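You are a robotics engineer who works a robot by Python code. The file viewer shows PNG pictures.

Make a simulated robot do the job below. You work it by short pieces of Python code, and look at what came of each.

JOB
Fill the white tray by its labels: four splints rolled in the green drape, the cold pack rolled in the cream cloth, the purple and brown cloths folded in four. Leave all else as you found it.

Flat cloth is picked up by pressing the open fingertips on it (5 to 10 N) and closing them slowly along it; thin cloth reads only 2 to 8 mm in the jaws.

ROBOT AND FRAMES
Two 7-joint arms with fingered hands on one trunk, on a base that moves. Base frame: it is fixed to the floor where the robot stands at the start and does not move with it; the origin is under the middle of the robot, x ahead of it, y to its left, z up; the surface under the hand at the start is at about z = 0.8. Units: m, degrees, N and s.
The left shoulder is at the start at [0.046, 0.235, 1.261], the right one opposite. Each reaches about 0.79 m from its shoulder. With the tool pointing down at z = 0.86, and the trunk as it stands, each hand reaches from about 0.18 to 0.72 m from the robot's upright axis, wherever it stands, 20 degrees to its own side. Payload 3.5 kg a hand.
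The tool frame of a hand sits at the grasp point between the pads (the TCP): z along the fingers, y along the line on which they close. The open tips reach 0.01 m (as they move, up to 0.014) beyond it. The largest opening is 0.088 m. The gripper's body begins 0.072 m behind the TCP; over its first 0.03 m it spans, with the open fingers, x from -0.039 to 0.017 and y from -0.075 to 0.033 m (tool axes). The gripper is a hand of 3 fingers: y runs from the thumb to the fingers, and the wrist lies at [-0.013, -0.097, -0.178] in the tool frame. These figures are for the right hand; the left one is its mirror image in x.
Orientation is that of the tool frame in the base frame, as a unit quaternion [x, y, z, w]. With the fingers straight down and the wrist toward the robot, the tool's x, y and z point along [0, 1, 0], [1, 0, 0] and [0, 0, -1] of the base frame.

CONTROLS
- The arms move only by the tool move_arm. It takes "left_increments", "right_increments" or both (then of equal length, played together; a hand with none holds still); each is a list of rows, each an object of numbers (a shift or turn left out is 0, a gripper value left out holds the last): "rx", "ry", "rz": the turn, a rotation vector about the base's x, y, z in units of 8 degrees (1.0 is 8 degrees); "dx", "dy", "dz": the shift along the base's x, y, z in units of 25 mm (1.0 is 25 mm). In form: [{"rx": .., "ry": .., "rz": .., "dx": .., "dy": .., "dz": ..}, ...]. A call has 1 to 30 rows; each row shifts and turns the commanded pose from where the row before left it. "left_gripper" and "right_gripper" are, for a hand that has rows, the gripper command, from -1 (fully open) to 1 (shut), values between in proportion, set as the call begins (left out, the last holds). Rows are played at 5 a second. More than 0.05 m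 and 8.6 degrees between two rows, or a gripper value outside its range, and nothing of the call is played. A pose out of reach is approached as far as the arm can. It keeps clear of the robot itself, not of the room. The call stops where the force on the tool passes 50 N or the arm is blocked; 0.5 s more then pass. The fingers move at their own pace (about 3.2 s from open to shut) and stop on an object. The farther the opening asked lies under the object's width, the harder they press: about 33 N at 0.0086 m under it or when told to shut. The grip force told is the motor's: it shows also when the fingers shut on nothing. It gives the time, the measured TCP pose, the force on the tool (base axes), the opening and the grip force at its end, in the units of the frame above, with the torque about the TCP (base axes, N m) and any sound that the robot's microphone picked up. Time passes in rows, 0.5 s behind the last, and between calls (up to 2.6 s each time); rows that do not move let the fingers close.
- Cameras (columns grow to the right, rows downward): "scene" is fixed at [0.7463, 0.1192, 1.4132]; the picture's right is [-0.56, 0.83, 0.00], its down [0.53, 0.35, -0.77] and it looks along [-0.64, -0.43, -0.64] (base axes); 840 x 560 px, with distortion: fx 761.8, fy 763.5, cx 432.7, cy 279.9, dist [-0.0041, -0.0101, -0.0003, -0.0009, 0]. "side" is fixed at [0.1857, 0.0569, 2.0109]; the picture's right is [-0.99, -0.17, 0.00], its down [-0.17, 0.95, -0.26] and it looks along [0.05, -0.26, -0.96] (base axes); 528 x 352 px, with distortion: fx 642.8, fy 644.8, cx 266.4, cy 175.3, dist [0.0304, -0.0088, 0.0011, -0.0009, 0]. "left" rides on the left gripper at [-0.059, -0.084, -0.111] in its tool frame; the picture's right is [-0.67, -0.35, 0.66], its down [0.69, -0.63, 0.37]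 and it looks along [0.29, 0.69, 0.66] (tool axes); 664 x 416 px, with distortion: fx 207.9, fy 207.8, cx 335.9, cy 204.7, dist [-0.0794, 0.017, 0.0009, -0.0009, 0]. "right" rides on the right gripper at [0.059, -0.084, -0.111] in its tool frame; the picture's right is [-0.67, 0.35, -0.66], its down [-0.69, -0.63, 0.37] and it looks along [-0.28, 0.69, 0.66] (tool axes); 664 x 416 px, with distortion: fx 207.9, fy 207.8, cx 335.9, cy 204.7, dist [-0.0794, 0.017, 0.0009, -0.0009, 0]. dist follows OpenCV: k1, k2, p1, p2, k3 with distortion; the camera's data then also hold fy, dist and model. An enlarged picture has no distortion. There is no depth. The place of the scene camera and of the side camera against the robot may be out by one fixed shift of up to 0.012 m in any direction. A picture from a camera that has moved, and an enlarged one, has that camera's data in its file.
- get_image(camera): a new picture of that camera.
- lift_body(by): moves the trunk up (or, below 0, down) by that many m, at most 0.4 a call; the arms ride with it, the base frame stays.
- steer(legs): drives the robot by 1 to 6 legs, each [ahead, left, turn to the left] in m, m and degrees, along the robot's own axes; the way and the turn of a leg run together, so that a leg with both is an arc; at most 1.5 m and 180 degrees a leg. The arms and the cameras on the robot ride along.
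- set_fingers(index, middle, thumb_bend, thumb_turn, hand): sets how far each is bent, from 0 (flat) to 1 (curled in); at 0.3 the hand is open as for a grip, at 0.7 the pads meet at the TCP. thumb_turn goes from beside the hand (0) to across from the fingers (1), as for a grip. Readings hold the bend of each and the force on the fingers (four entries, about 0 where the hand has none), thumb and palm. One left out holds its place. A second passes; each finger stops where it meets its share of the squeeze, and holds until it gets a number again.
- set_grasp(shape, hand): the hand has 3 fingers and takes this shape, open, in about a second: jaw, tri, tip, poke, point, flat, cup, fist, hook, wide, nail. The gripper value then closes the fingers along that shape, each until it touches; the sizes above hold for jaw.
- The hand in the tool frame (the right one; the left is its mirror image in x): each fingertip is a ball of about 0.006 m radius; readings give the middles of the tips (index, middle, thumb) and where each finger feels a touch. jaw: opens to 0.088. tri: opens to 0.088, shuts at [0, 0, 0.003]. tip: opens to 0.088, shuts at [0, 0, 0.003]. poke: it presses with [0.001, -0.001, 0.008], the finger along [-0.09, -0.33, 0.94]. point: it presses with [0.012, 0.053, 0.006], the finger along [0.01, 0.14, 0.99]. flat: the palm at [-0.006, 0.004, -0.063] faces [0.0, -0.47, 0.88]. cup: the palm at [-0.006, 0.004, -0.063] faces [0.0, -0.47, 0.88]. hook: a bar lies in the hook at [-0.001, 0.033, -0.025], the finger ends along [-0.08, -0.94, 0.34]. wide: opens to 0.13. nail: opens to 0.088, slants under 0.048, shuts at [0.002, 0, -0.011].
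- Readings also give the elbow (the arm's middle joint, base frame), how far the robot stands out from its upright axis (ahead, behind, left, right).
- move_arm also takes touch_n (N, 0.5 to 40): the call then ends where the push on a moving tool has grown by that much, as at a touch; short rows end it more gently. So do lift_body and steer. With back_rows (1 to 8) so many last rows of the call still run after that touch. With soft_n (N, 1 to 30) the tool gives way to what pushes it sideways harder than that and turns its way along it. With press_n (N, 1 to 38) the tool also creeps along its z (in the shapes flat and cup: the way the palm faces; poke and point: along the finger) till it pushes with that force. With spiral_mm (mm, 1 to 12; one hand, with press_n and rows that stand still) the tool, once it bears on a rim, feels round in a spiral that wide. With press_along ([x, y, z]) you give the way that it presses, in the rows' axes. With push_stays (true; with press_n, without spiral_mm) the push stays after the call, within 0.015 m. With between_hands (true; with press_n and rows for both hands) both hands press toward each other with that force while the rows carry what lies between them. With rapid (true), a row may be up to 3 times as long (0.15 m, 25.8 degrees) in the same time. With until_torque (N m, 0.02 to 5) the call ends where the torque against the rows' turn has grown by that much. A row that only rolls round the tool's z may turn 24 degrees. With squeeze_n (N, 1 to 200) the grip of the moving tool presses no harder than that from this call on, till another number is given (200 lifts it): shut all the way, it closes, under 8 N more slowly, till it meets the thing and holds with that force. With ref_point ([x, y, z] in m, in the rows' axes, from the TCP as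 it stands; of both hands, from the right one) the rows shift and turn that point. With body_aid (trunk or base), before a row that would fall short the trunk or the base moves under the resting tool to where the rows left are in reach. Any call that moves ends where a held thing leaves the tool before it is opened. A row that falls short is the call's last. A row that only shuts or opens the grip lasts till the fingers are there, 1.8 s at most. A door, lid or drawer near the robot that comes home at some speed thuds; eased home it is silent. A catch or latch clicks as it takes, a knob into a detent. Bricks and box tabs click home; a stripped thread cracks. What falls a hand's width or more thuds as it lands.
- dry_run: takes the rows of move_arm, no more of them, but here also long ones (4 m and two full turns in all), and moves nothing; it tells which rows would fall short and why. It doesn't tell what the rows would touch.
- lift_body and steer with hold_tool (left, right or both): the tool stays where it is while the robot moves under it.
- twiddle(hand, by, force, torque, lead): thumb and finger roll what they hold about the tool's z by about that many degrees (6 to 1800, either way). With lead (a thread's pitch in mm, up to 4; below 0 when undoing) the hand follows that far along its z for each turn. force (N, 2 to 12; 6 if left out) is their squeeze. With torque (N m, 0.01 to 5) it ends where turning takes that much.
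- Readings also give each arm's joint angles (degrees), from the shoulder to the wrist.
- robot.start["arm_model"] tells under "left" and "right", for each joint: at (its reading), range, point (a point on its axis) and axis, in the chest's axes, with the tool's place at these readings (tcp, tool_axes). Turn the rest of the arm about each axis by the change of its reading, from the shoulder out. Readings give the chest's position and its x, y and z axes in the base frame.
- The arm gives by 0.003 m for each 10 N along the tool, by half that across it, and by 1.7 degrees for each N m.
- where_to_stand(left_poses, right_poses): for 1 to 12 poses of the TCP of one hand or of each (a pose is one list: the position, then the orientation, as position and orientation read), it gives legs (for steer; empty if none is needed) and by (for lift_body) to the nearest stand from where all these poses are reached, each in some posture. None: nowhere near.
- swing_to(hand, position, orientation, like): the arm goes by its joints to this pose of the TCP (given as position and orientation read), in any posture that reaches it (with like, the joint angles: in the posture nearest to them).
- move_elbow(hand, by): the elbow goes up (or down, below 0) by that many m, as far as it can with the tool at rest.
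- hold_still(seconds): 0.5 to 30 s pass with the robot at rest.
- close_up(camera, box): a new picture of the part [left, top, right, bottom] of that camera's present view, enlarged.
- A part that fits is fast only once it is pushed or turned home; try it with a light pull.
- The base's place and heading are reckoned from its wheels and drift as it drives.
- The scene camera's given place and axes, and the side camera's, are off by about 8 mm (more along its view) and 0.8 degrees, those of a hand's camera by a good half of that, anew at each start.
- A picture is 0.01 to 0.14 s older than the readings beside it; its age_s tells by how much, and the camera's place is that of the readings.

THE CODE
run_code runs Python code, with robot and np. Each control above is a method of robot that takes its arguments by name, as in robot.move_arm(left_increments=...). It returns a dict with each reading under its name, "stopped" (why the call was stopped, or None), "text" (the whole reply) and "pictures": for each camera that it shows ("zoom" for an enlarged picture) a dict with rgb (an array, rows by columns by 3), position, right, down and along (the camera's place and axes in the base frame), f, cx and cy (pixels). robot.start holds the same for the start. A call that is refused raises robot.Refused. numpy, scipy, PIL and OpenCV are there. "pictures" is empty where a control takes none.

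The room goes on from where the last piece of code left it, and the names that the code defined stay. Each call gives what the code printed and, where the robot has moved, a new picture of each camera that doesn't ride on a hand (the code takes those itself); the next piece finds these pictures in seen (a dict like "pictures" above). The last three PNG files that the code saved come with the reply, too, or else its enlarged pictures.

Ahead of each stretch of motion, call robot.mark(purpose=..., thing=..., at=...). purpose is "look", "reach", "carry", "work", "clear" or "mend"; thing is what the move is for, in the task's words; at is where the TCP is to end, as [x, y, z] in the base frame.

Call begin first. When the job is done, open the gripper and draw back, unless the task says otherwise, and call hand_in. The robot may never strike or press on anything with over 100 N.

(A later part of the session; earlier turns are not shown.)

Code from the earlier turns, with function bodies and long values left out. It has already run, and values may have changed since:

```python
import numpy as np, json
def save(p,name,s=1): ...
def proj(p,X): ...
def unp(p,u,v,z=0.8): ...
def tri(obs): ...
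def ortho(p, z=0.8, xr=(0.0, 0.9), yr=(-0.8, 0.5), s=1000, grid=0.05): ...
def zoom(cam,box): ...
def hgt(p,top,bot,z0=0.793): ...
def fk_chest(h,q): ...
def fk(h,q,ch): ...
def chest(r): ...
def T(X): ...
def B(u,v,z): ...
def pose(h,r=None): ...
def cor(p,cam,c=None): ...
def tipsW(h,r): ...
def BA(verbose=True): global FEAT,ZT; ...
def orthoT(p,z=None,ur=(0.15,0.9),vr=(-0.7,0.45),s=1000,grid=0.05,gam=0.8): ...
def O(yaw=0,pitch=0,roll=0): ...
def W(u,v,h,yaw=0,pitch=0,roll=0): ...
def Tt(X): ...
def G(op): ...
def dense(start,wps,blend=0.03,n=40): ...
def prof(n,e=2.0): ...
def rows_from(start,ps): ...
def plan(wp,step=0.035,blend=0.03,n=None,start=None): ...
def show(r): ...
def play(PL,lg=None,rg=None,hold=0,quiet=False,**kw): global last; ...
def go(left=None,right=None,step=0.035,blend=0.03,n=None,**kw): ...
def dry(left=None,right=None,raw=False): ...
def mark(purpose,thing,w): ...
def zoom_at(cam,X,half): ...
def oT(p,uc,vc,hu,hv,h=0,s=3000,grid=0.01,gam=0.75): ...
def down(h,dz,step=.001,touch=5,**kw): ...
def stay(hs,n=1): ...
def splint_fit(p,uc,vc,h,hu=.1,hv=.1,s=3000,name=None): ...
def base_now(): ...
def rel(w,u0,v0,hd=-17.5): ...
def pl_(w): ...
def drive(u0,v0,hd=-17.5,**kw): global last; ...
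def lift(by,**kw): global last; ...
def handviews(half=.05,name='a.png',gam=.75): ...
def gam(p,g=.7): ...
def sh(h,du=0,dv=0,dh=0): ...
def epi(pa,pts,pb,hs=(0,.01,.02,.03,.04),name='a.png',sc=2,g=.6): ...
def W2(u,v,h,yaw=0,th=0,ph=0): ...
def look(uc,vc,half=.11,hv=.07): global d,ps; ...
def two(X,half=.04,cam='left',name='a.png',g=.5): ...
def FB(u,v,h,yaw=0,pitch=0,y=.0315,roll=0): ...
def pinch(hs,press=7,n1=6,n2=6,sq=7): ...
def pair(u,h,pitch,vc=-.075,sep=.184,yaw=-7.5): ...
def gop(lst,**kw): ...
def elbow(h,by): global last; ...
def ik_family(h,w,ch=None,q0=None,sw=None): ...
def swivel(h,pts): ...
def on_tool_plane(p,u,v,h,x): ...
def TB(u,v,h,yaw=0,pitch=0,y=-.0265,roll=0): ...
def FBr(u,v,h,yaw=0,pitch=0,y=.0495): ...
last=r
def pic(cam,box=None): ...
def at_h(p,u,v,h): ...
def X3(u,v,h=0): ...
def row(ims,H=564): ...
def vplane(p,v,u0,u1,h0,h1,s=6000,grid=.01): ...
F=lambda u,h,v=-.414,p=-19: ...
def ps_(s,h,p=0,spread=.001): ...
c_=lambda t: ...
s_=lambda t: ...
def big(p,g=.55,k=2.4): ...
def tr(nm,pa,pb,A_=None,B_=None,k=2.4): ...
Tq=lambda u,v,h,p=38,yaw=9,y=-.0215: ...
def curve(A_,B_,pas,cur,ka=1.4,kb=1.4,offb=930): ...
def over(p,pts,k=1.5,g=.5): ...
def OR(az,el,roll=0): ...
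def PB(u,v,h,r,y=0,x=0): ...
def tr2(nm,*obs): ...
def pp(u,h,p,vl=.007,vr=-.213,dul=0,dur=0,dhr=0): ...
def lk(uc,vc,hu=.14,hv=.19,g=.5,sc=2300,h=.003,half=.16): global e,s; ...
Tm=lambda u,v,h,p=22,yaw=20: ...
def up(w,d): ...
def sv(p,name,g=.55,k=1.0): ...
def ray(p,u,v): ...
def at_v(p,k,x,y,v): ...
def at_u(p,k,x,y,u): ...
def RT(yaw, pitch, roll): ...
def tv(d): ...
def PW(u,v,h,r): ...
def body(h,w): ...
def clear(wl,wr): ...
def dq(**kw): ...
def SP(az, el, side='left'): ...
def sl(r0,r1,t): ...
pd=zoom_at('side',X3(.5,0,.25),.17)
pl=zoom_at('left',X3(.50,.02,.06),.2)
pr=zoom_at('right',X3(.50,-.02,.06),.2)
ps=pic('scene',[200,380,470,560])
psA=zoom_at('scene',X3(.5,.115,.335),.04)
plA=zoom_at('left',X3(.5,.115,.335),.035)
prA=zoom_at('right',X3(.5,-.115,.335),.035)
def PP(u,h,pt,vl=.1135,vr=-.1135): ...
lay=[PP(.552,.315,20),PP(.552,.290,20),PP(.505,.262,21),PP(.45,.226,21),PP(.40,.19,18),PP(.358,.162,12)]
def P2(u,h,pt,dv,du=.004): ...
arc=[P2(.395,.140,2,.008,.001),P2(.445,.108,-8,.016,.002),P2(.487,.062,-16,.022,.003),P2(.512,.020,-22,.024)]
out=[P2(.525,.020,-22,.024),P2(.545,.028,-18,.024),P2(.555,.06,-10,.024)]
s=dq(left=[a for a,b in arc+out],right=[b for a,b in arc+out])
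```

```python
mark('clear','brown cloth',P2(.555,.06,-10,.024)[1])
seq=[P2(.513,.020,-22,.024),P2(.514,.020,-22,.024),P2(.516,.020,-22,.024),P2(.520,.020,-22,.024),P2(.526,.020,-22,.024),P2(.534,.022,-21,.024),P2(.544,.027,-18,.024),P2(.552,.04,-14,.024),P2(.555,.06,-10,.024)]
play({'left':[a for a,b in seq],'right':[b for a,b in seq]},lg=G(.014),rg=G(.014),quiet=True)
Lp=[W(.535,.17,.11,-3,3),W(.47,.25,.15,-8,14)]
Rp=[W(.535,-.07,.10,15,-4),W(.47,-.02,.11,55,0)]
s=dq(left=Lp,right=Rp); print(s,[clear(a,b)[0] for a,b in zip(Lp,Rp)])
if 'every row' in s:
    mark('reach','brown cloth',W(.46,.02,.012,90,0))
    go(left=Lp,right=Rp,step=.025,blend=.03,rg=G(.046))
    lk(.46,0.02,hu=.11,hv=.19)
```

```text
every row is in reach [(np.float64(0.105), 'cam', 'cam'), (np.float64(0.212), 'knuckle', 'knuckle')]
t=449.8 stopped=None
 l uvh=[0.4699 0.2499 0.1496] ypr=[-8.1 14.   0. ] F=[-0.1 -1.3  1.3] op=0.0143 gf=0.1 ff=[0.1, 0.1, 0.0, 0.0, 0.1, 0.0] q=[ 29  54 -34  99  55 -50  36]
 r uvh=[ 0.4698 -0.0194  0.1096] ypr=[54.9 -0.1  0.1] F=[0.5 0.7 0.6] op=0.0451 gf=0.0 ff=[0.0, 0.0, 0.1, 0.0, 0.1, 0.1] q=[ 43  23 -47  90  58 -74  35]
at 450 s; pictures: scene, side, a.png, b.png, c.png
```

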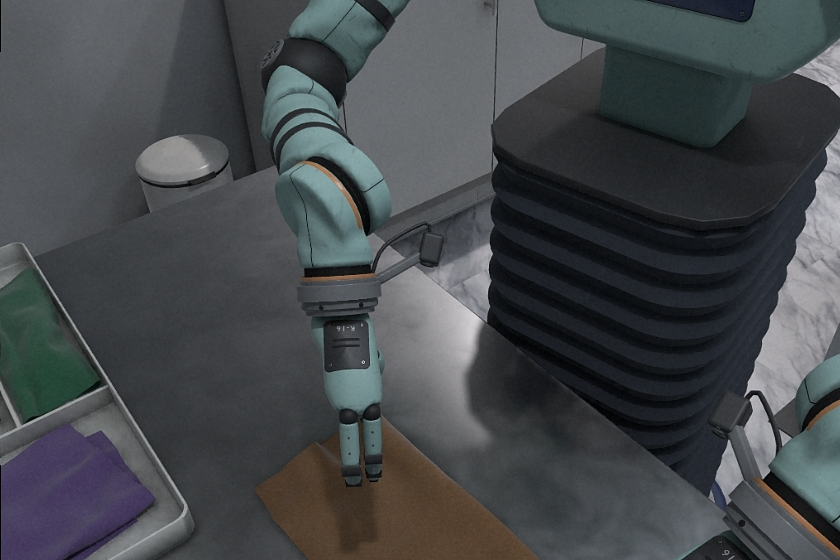

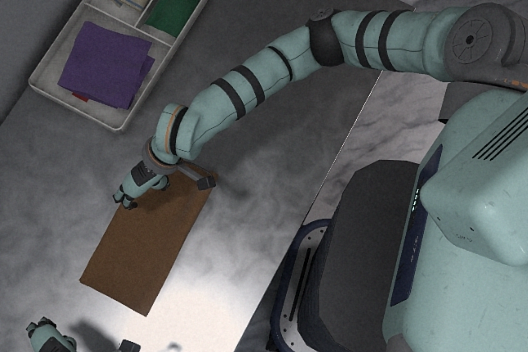

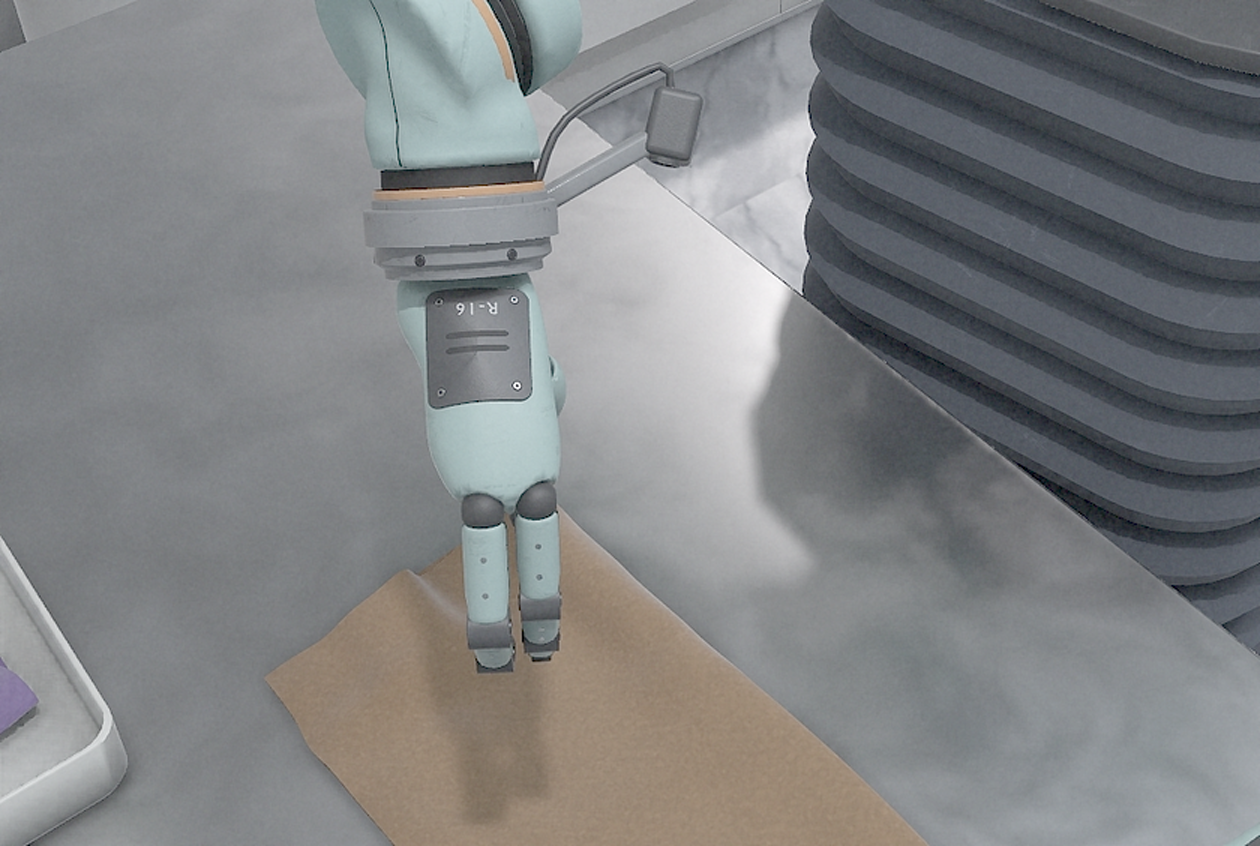

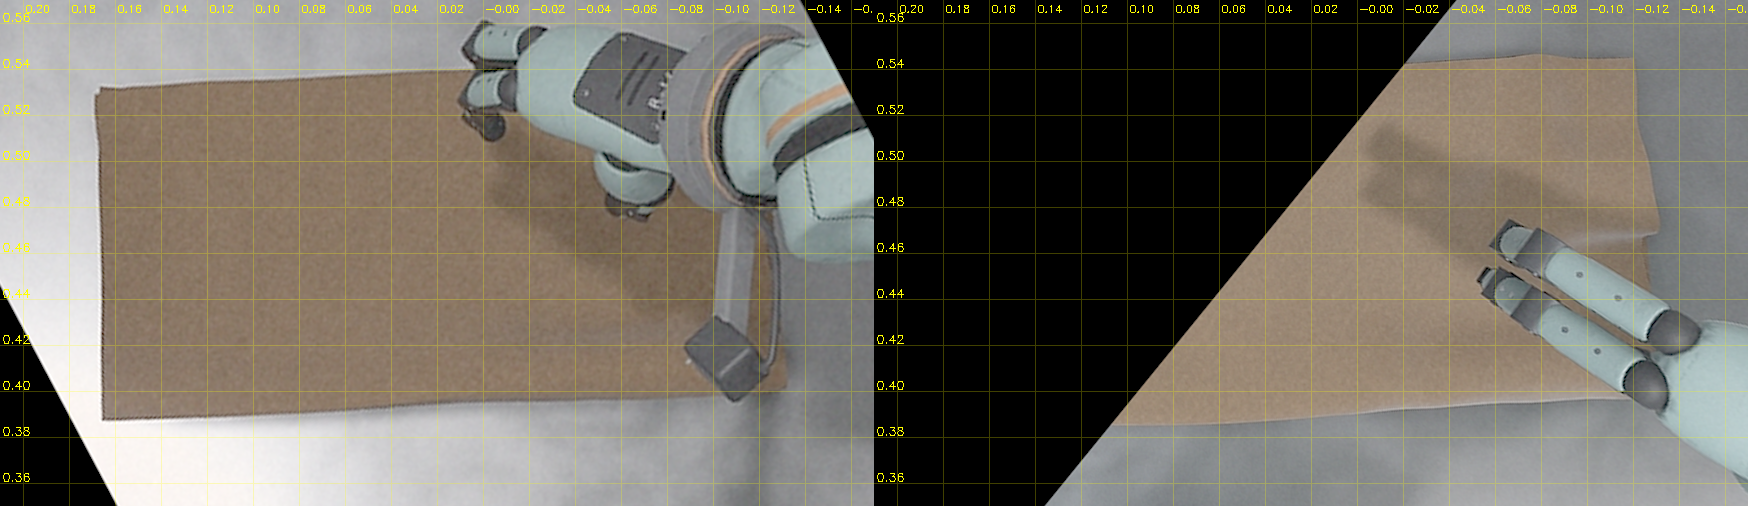

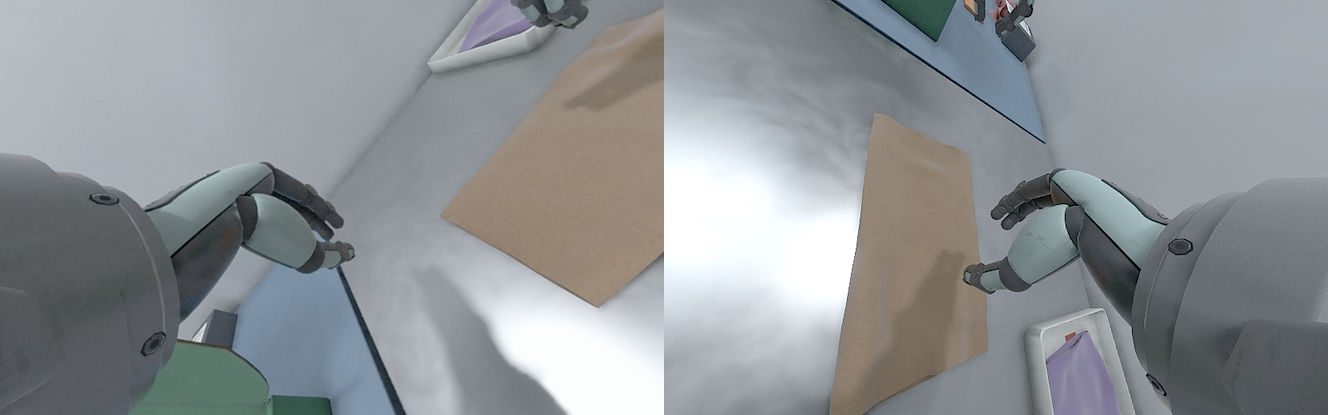

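```python
g=W(.467,.017,.0117,92,1)
path=[W(.467,.012,.055,86,1),W(.467,.017,.022,92,1),g]
s=dq(right=path+[W(.467,.017,.17,92,0)]); print(s)
if 'every row' in s:
    mark('reach','brown cloth',g)
    go(right=path,step=.014,blend=.012,quiet=True)
    pinch(['right'],n2=9)
    lk(.46,0.02,hu=.11,hv=.19)
```

```text
every row is in reach
t=454.9 stopped=None
 l uvh=[0.4696 0.2501 0.15  ] ypr=[-8.1 14.   0. ] F=[-0.6 -1.2  1.4] op=0.0143 gf=0.2 ff=[0.0, 0.0, 0.1, 0.0, 0.0, 0.1] q=[ 29  53 -34  99  55 -50  36]
 r uvh=[0.4672 0.0172 0.0097] ypr=[92.1  0.9  0.1] F=[0.5 0.7 7.4] op=0.0456 gf=0.1 ff=[0.1, 0.0, 0.0, 0.0, 0.0, 0.1] q=[ 49  10 -49  50  89 -60 -38]
[('right', [[0.0056, 0.029, 0.0036], [-0.0092, 0.0297, 0.003], [-0.0003, -0.0295, 0.0021]])]
t=459.3 stopped=None
 l uvh=[0.4696 0.2503 0.1499] ypr=[-7.9 14.  -0. ] F=[ 0.2 -0.9  0.2] op=0.0143 gf=0.0 ff=[0.0, 0.0, 0.0, 0.0, 0.1, 0.1] q=[ 29  53 -34  99  55 -50  36]
 r uvh=[0.4679 0.0173 0.0107] ypr=[92.1  1.   0.1] F=[-1.7  0.7  6.1] op=0.0000 gf=7.1 ff=[0.0, 0.1, 0.0, 0.0, 0.0, 0.1] q=[ 49  10 -49  50  89 -60 -38]
[('right', [[0.0055, 0.0032, 0.004], [-0.0101, 0.0013, 0.0038], [0.0014, -0.0097, 0.0034]])]
at 459 s; pictures: scene, side, a.png, b.png, c.png
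```

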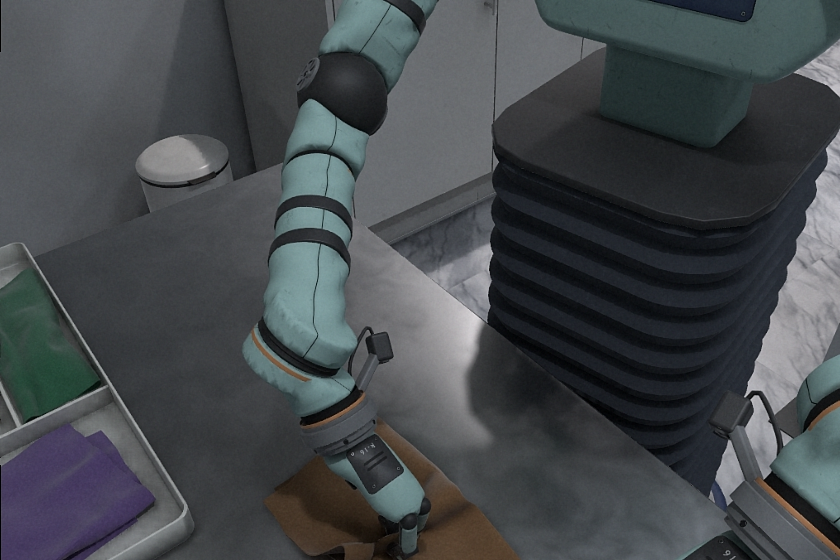

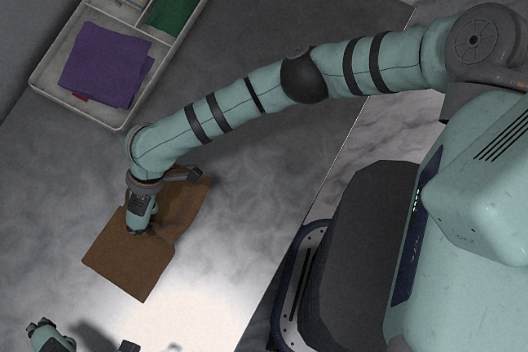

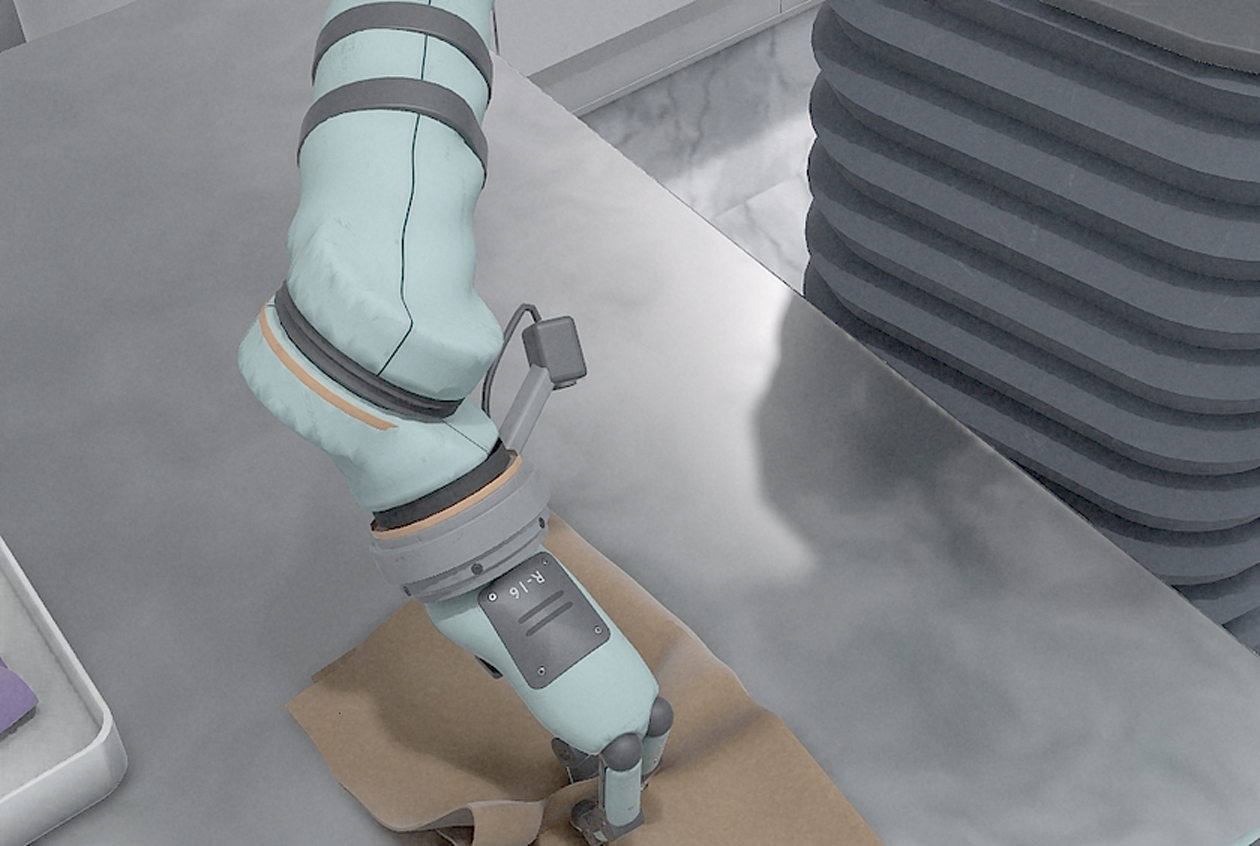

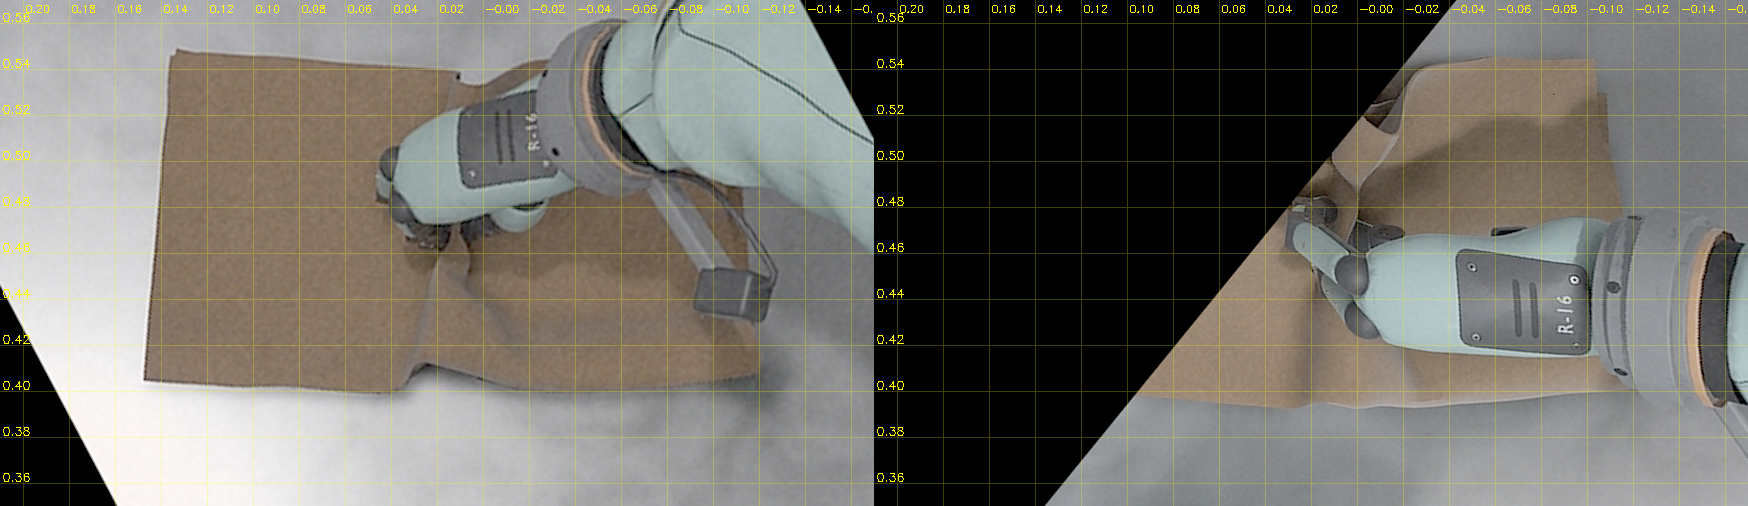

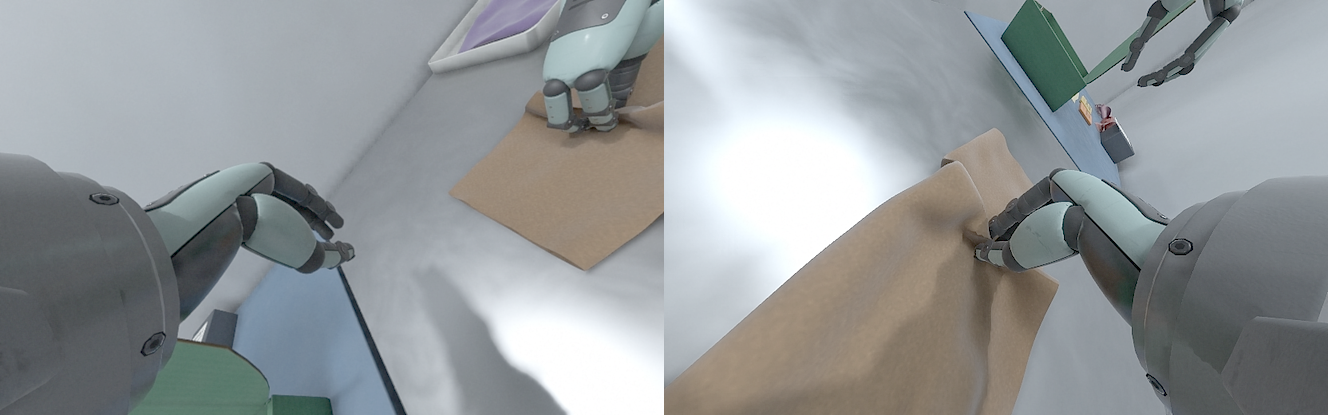

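```python
path=[W(.468,.017,.06,92,0),W(.468,.017,.165,92,0)]
mark('work','brown cloth',path[-1])
go(right=path,step=.014,blend=.01,hold=1)
Xc=X3(.468,.017,.10)
ps=zoom_at('scene',Xc,.12); pd=zoom_at('side',Xc,.12); pl=zoom_at('left',Xc,.13)
sv(ps,'a.png',.5,1.3); sv(pd,'b.png',.5,2); sv(pl,'c.png',.5,1.6)
```

```text
t=462.4 stopped=None
 l uvh=[0.4701 0.2503 0.1498] ypr=[-8.1 14.   0. ] F=[-0.2  0.2  0.3] op=0.0143 gf=0.0 ff=[0.0, 0.1, 0.1, 0.0, 0.1, 0.0] q=[ 29  54 -34  99  55 -50  36]
 r uvh=[0.468  0.0164 0.1614] ypr=[92.   0.1  0.1] F=[-2.2  0.4 -0.9] op=0.0000 gf=7.3 ff=[0.0, 0.0, 0.0, 0.0, 0.1, 0.0] q=[ 57  22 -49  77  94 -76  -8]
at 462 s; pictures: scene, side, a.png, b.png, c.png
```

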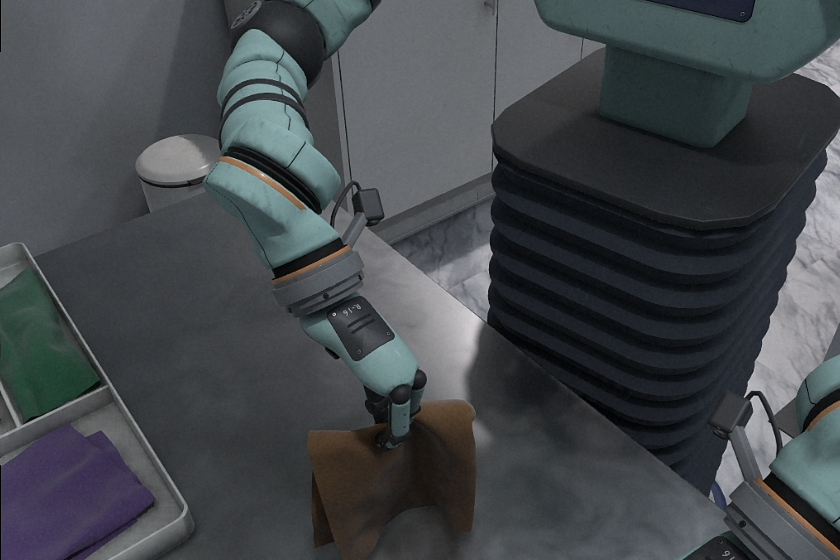

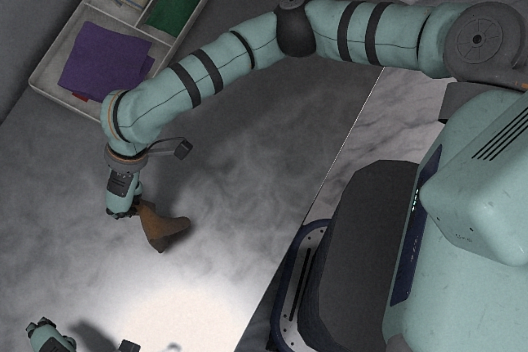

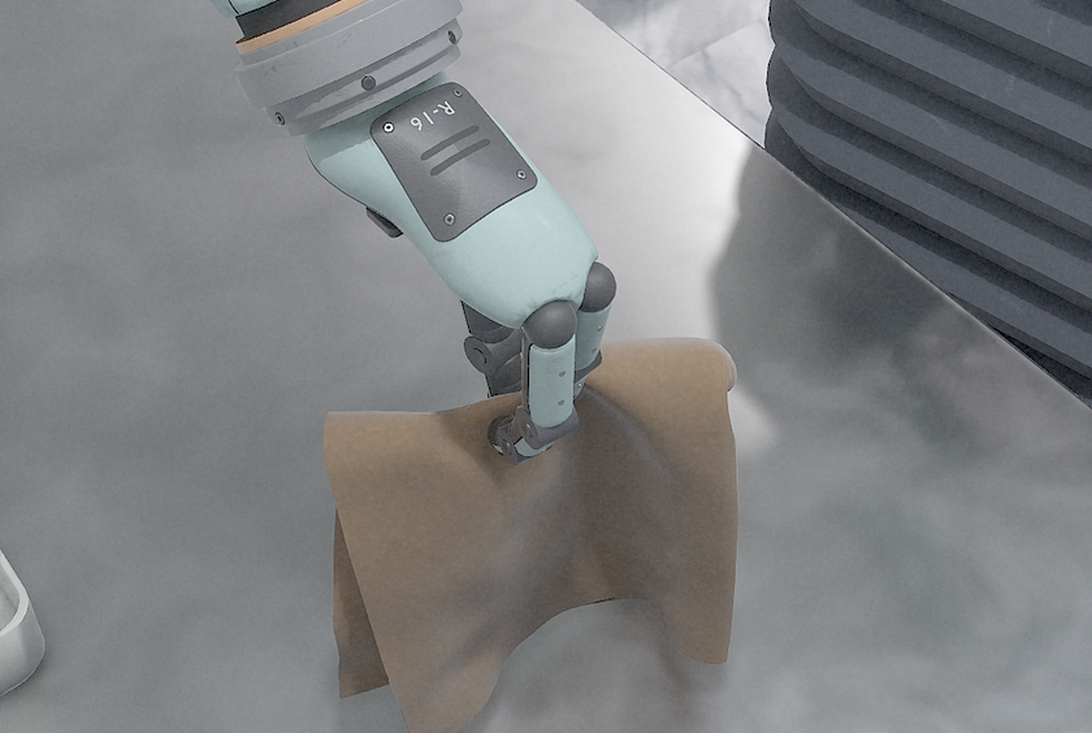

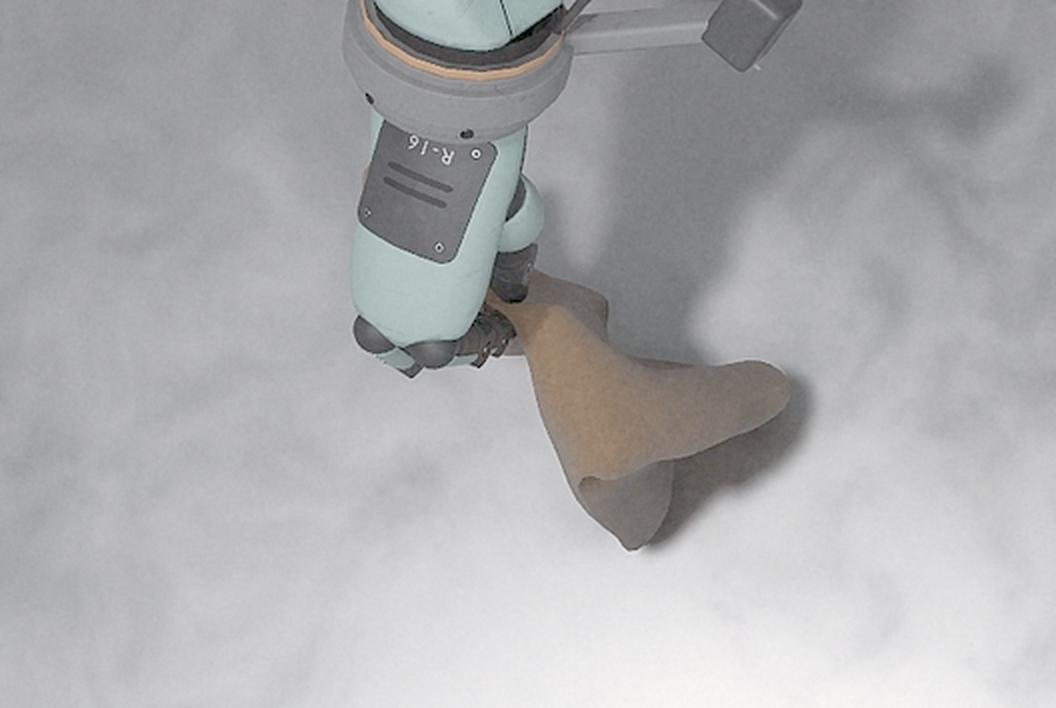

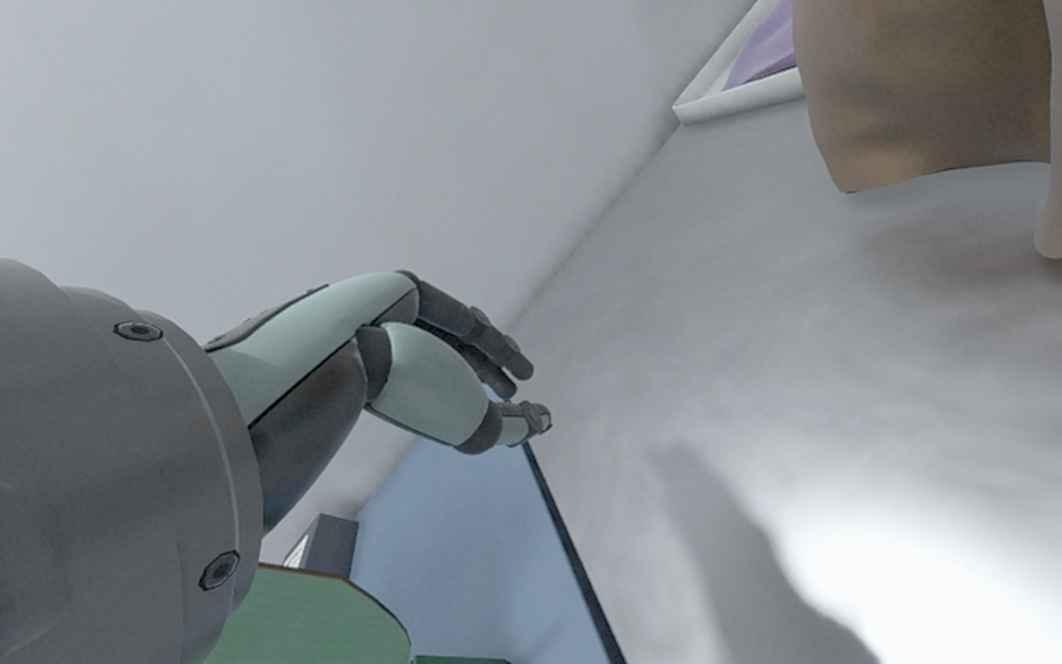

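```python
tr2('crest near',(ps,1.3,722,350),(pd,2,585,480))
tr2('finger low near',(ps,1.3,725,661),(pd,2,632,549))
tr2('finger low far',(ps,1.3,412,735),(pl,1.6,846,192))
pr=zoom_at('right',X3(.468,.017,.10),.11); sv(pr,'a.png',.5,1.6)
print([at_v(ps,1.3,328,412,v).round(3) for v in (0,.01,.02,.03)])
```

```text
crest near [0.4142 0.0465 0.1728] [0.0035 0.0035]
finger low near [0.4208 0.0537 0.0191] [0.0001 0.0001]
finger low far [0.5243 0.0093 0.0136] [0.0049 0.0049]
[array([0.529, 0.   , 0.19 ]), array([0.533, 0.01 , 0.203]), array([0.538, 0.02 , 0.215]), array([0.542, 0.03 , 0.228])]
at 463 s; pictures: a.png
```

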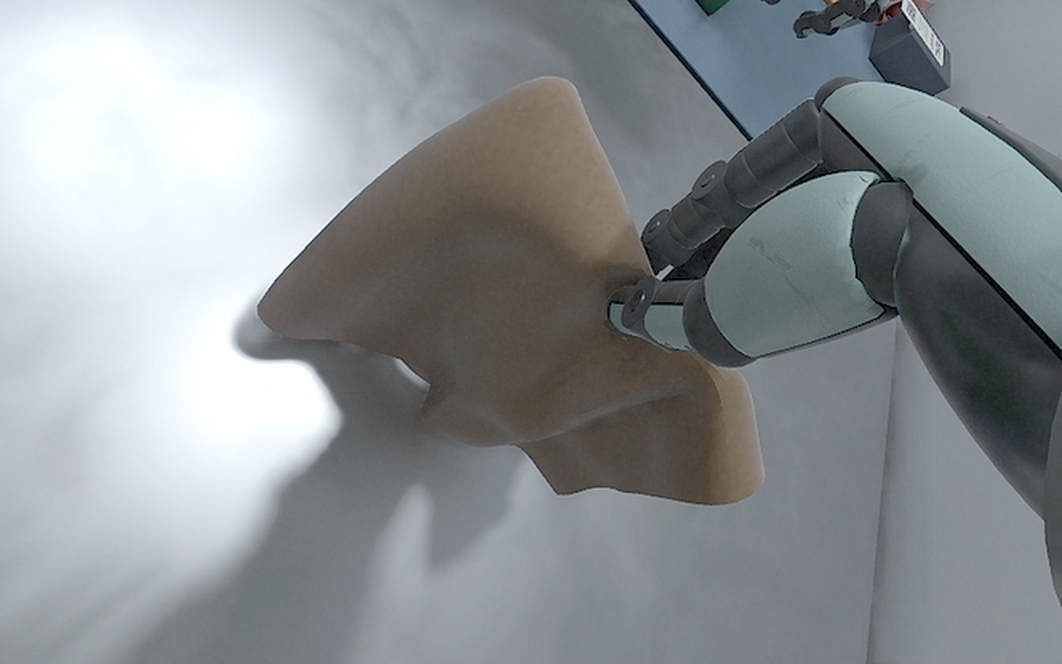

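```python
tr2('crest far',(ps,1.3,328,415),(pr,1.6,762,485))
tr2('thumb low far',(ps,1.3,341,697),(pr,1.6,557,494))
tr2('thumb low near',(pd,2,790,385),(pr,1.6,258,310))
tr2('crest near',(pd,2,590,478),(pr,1.6,555,77))
path=[W(.48,-.08,.172,52,0),W(.50,-.218,.168,12,0)]
print(dq(right=path))
```

```text
crest far [ 0.5221 -0.013   0.1701] [0.0018 0.0018]
thumb low far [ 0.5384 -0.0089  0.0377] [0.0016 0.0016]
thumb low near [ 0.3964 -0.0217  0.043 ] [0.001 0.001]
crest near [0.4111 0.0467 0.1611] [0.0026 0.0026]
every row is in reach
at 463 s; pictures: scene, side
```

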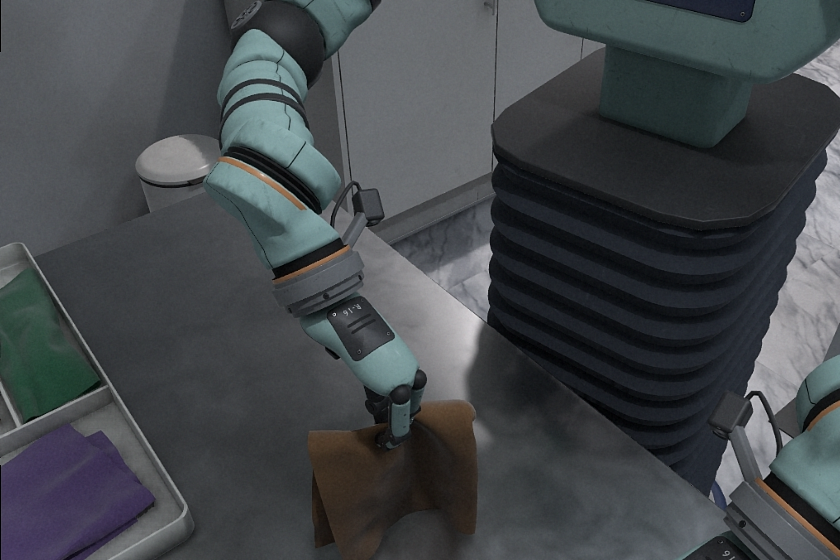

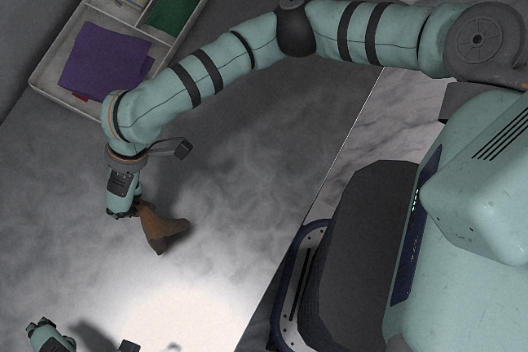

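```python
path=[W(.485,-.09,.174,58,0),W(.525,-.218,.172,18,2)]
s=dq(right=path); print(s)
if 'every row' in s:
    mark('carry','brown cloth',W(.766,-.218,.028,12,0))
    go(right=path,step=.025,blend=.04,quiet=True)
    lift(-.14,hold_tool='both')
    print(Tt(np.array(last['left_elbow'])),Tt(np.array(last['right_elbow'])))
    Xc=X3(.525,-.218,.10)
    ps=zoom_at('scene',Xc,.13); pd=zoom_at('side',Xc,.13); pr=zoom_at('right',Xc,.12)
    sv(ps,'a.png',.5,1.3); sv(pd,'b.png',.5,2); sv(pr,'c.png',.5,1.6)
```

```text
every row is in reach
t=470.1 stopped=None
 l uvh=[0.4697 0.2493 0.1511] ypr=[-8.1 14.1 -0. ] F=[-0.6 -1.7 -1.2] op=0.0143 gf=0.1 ff=[0.0, 0.0, 0.1, 0.0, 0.0, 0.1] q=[ 40  70 -23 118  73 -68  50]
 r uvh=[ 0.5242 -0.2188  0.1743] ypr=[18.2  2.2 -0.4] F=[-0.2 -0.5  0. ] op=0.0000 gf=6.8 ff=[0.0, 0.1, 0.0, 0.0, 0.0, 0.0] q=[  54   63  -28  126   87 -109   88]
[-0.022, -0.1061, 1.1232] [[0.9805, -0.0961, -0.1717], [0.0975, 0.9952, -0.0002], [0.1709, -0.0165, 0.9852]] [-0.198, 0.256] [0.207, 0.374, 1.044] [0.168, -0.594, 1.049]
[0.08795544 0.41793624 0.2429    ] [ 0.34184369 -0.51698929  0.2479    ]
at 470 s; pictures: scene, side, a.png, b.png, c.png
```

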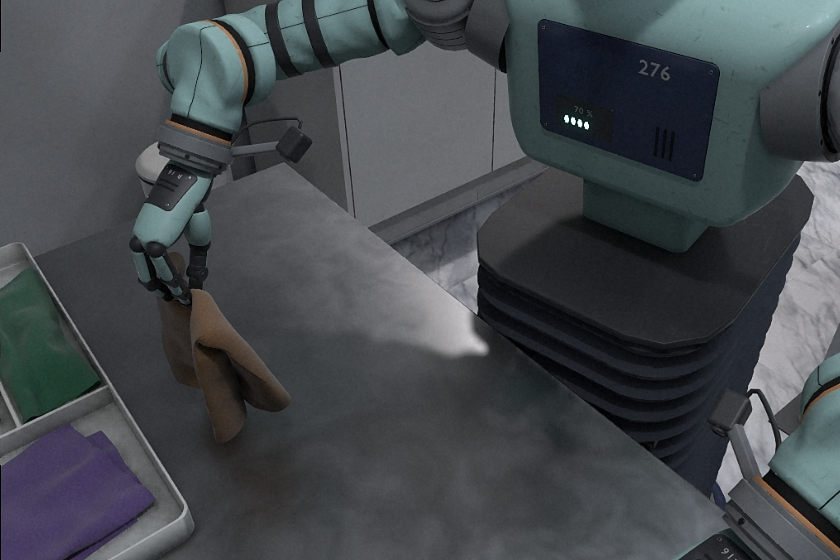

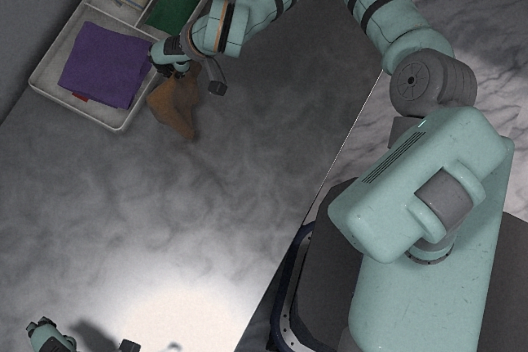

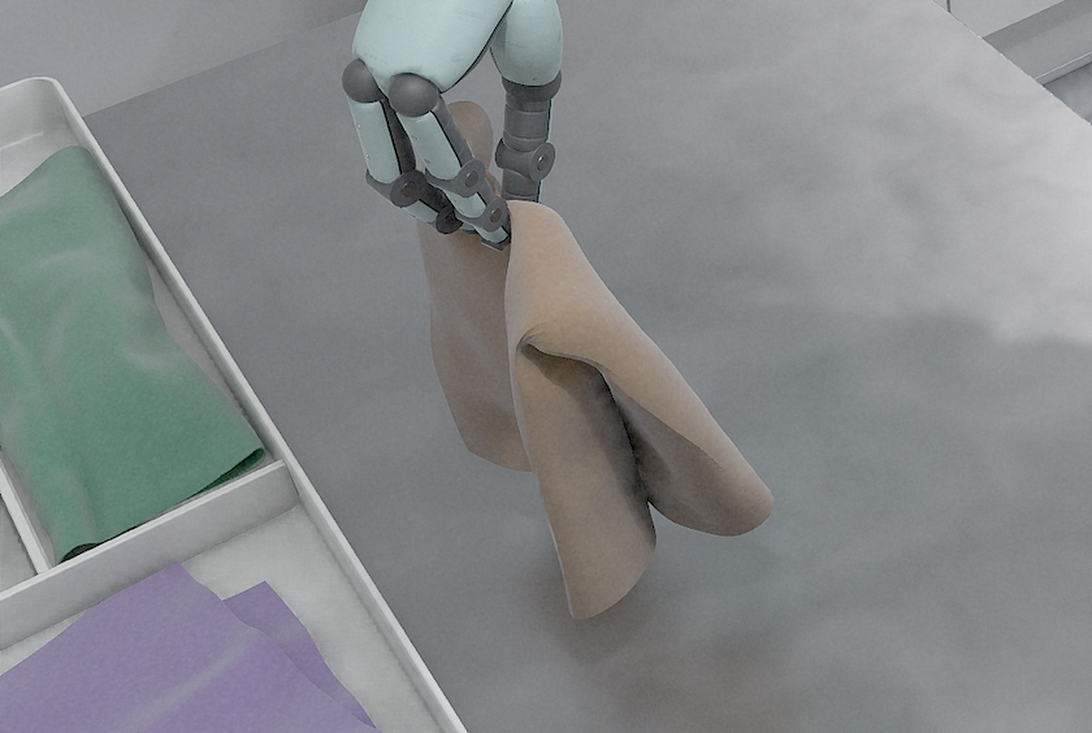

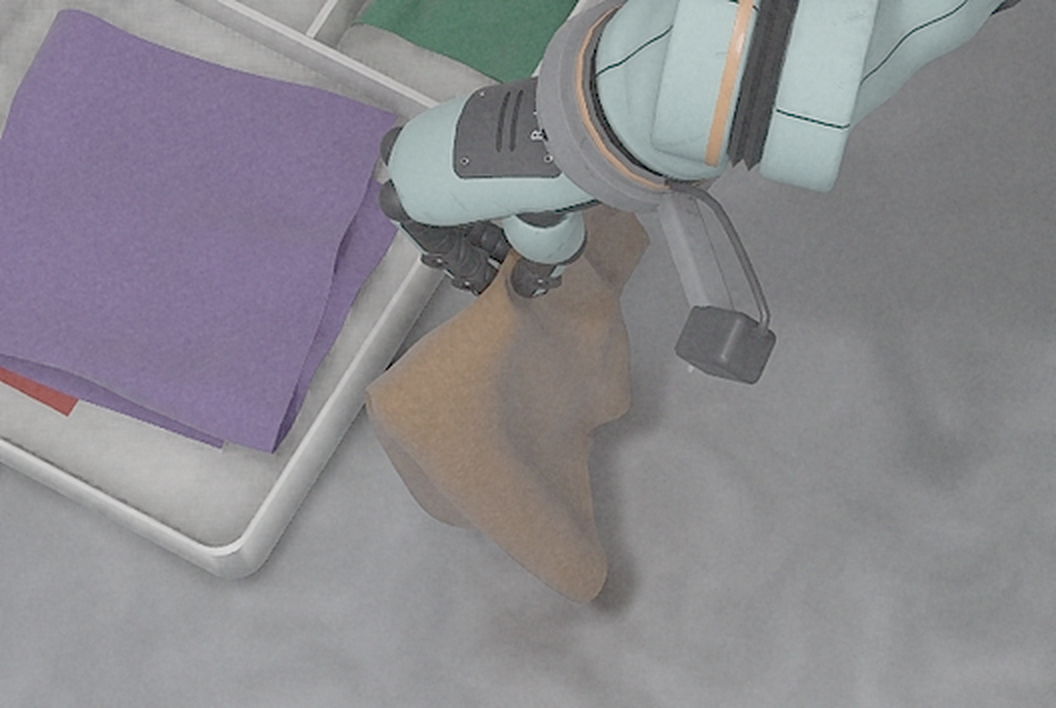

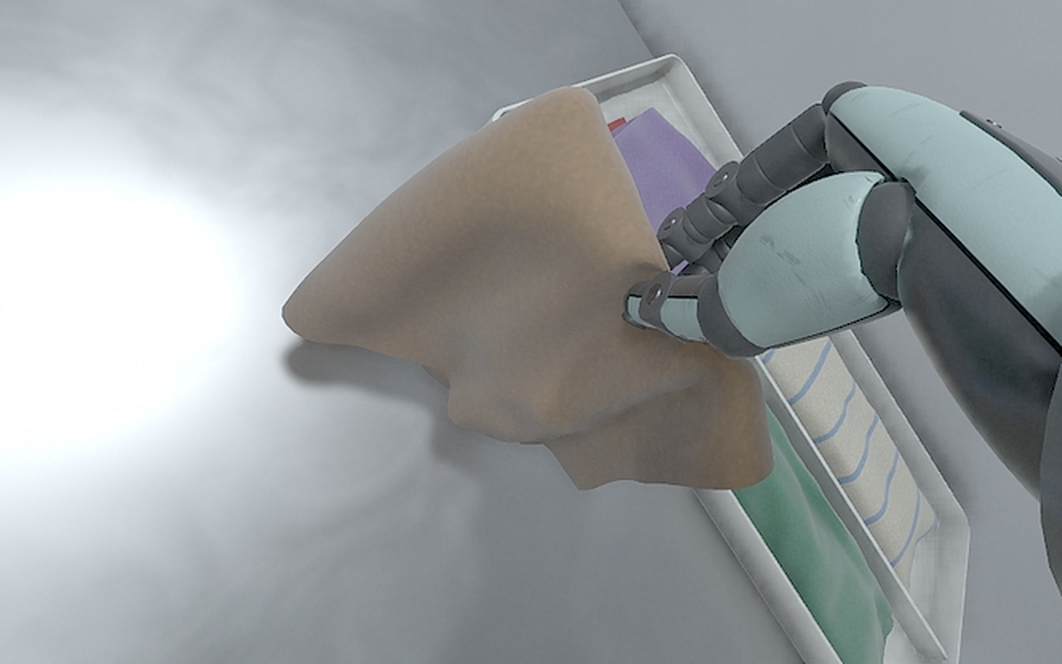

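```python
tr2('finger low left',(ps,1.3,573,617),(pd,2,455,526))
tr2('thumb low left',(ps,1.3,770,510),(pd,2,597,598))
tr2('crest left',(ps,1.3,520,345),(pd,2,367,392))
tr2('thumb wave',(pr,1.6,455,420),(pd,2,627,412))
tr2('thumb low right',(pr,1.6,582,489),(pd,2,649,240))
for xy in [(573,617),(610,606),(640,578),(655,540),(650,502),(528,470),(470,450)]: print(xy,at_h(ps,xy[0]/1.3,xy[1]/1.3,.032).round(3),at_h(ps,xy[0]/1.3,xy[1]/1.3,.045).round(3))
pl=zoom_at('left',X3(.525,-.218,.05),.15); sv(pl,'a.png',.5,1.6)
```

```text
finger low left [ 0.5477 -0.1721  0.0198] [0.007 0.007]
thumb low left [ 0.475  -0.1645  0.0343] [0.0005 0.0005]
crest left [ 0.5468 -0.1608  0.1674] [0. 0.]
thumb wave [ 0.5035 -0.2376  0.0269] [0.0005 0.0005]
thumb low right [ 0.5293 -0.3025  0.0356] [0.0004 0.0004]
(573, 617) [ 0.555 -0.168  0.032] [ 0.557 -0.157  0.045]
(610, 606) [ 0.542 -0.164  0.032] [ 0.545 -0.153  0.045]
(640, 578) [ 0.528 -0.169  0.032] [ 0.531 -0.158  0.045]
(655, 540) [ 0.515 -0.181  0.032] [ 0.518 -0.17   0.045]
(650, 502) [ 0.508 -0.199  0.032] [ 0.511 -0.188  0.045]
(528, 470) [ 0.536 -0.244  0.032] [ 0.539 -0.231  0.045]
(470, 450) [ 0.549 -0.268  0.032] [ 0.552 -0.255  0.045]
Traceback (most recent call last):
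  File "code216", line 7, in <module>
    pl=zoom_at('left',X3(.525,-.218,.05),.15); sv(pl,'a.png',.5,1.6)
  File "code10", line 9, in zoom_at
    return pic(cam,[max(c[0]-hw,0),max(c[1]-hh,0),min(c[0]+hw,Wd),min(c[1]+hh,H)])
  File "code71", line 4, in pic
    p=robot.get_image(camera=cam)['pictures'][cam] if box is None else zoom(cam,box)
                                                                       ~~~~^^^^^^^^^
  File "code4", line 3, in zoom
    return robot.close_up(camera=cam,box=[int(b) for b in box])['pictures']['zoom']
                                          ~~~^^^
ValueError: cannot convert float NaN to integer
at 472 s; pictures: none, as the robot has not moved
```

```python
path=[W(.527,-.218,.152,24,2),W(.56,-.222,.137,25,0),W(.61,-.224,.120,22,-2),W(.66,-.220,.10,17,-3)]
s=dq(right=path+[W(.71,-.218,.072,14,-3),W(.745,-.218,.045,12,-2),W(.766,-.218,.028,12,0)]); print(s)
if 'every row' in s:
    go(right=path,step=.012,blend=.012)
    Xc=X3(.61,-.218,.05)
    pd=zoom_at('side',Xc,.12); pr=zoom_at('right',Xc,.13); ps=zoom_at('scene',Xc,.11)
    sv(pd,'a.png',.5,2); sv(pr,'b.png',.5,1.6); sv(ps,'c.png',.45,1.3)
```

```text
every row is in reach
t=475.6 stopped=None
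 l uvh=[0.4703 0.2495 0.1498] ypr=[-8.1 14.   0. ] F=[ 0.1 -0.7 -0.7] op=0.0143 gf=0.1 ff=[0.1, 0.0, 0.0, 0.1, 0.0, 0.2] q=[ 40  71 -23 118  74 -68  51]
 r uvh=[ 0.6611 -0.2188  0.0984] ypr=[17.  -3.2  0.4] F=[-1.5 -1.6 -1. ] op=0.0000 gf=7.4 ff=[0.1, 0.1, 0.1, 0.0, 0.1, 0.0] q=[ 59  47 -31  86  75 -93  58]
at 476 s; pictures: scene, side, a.png, b.png, c.png
```

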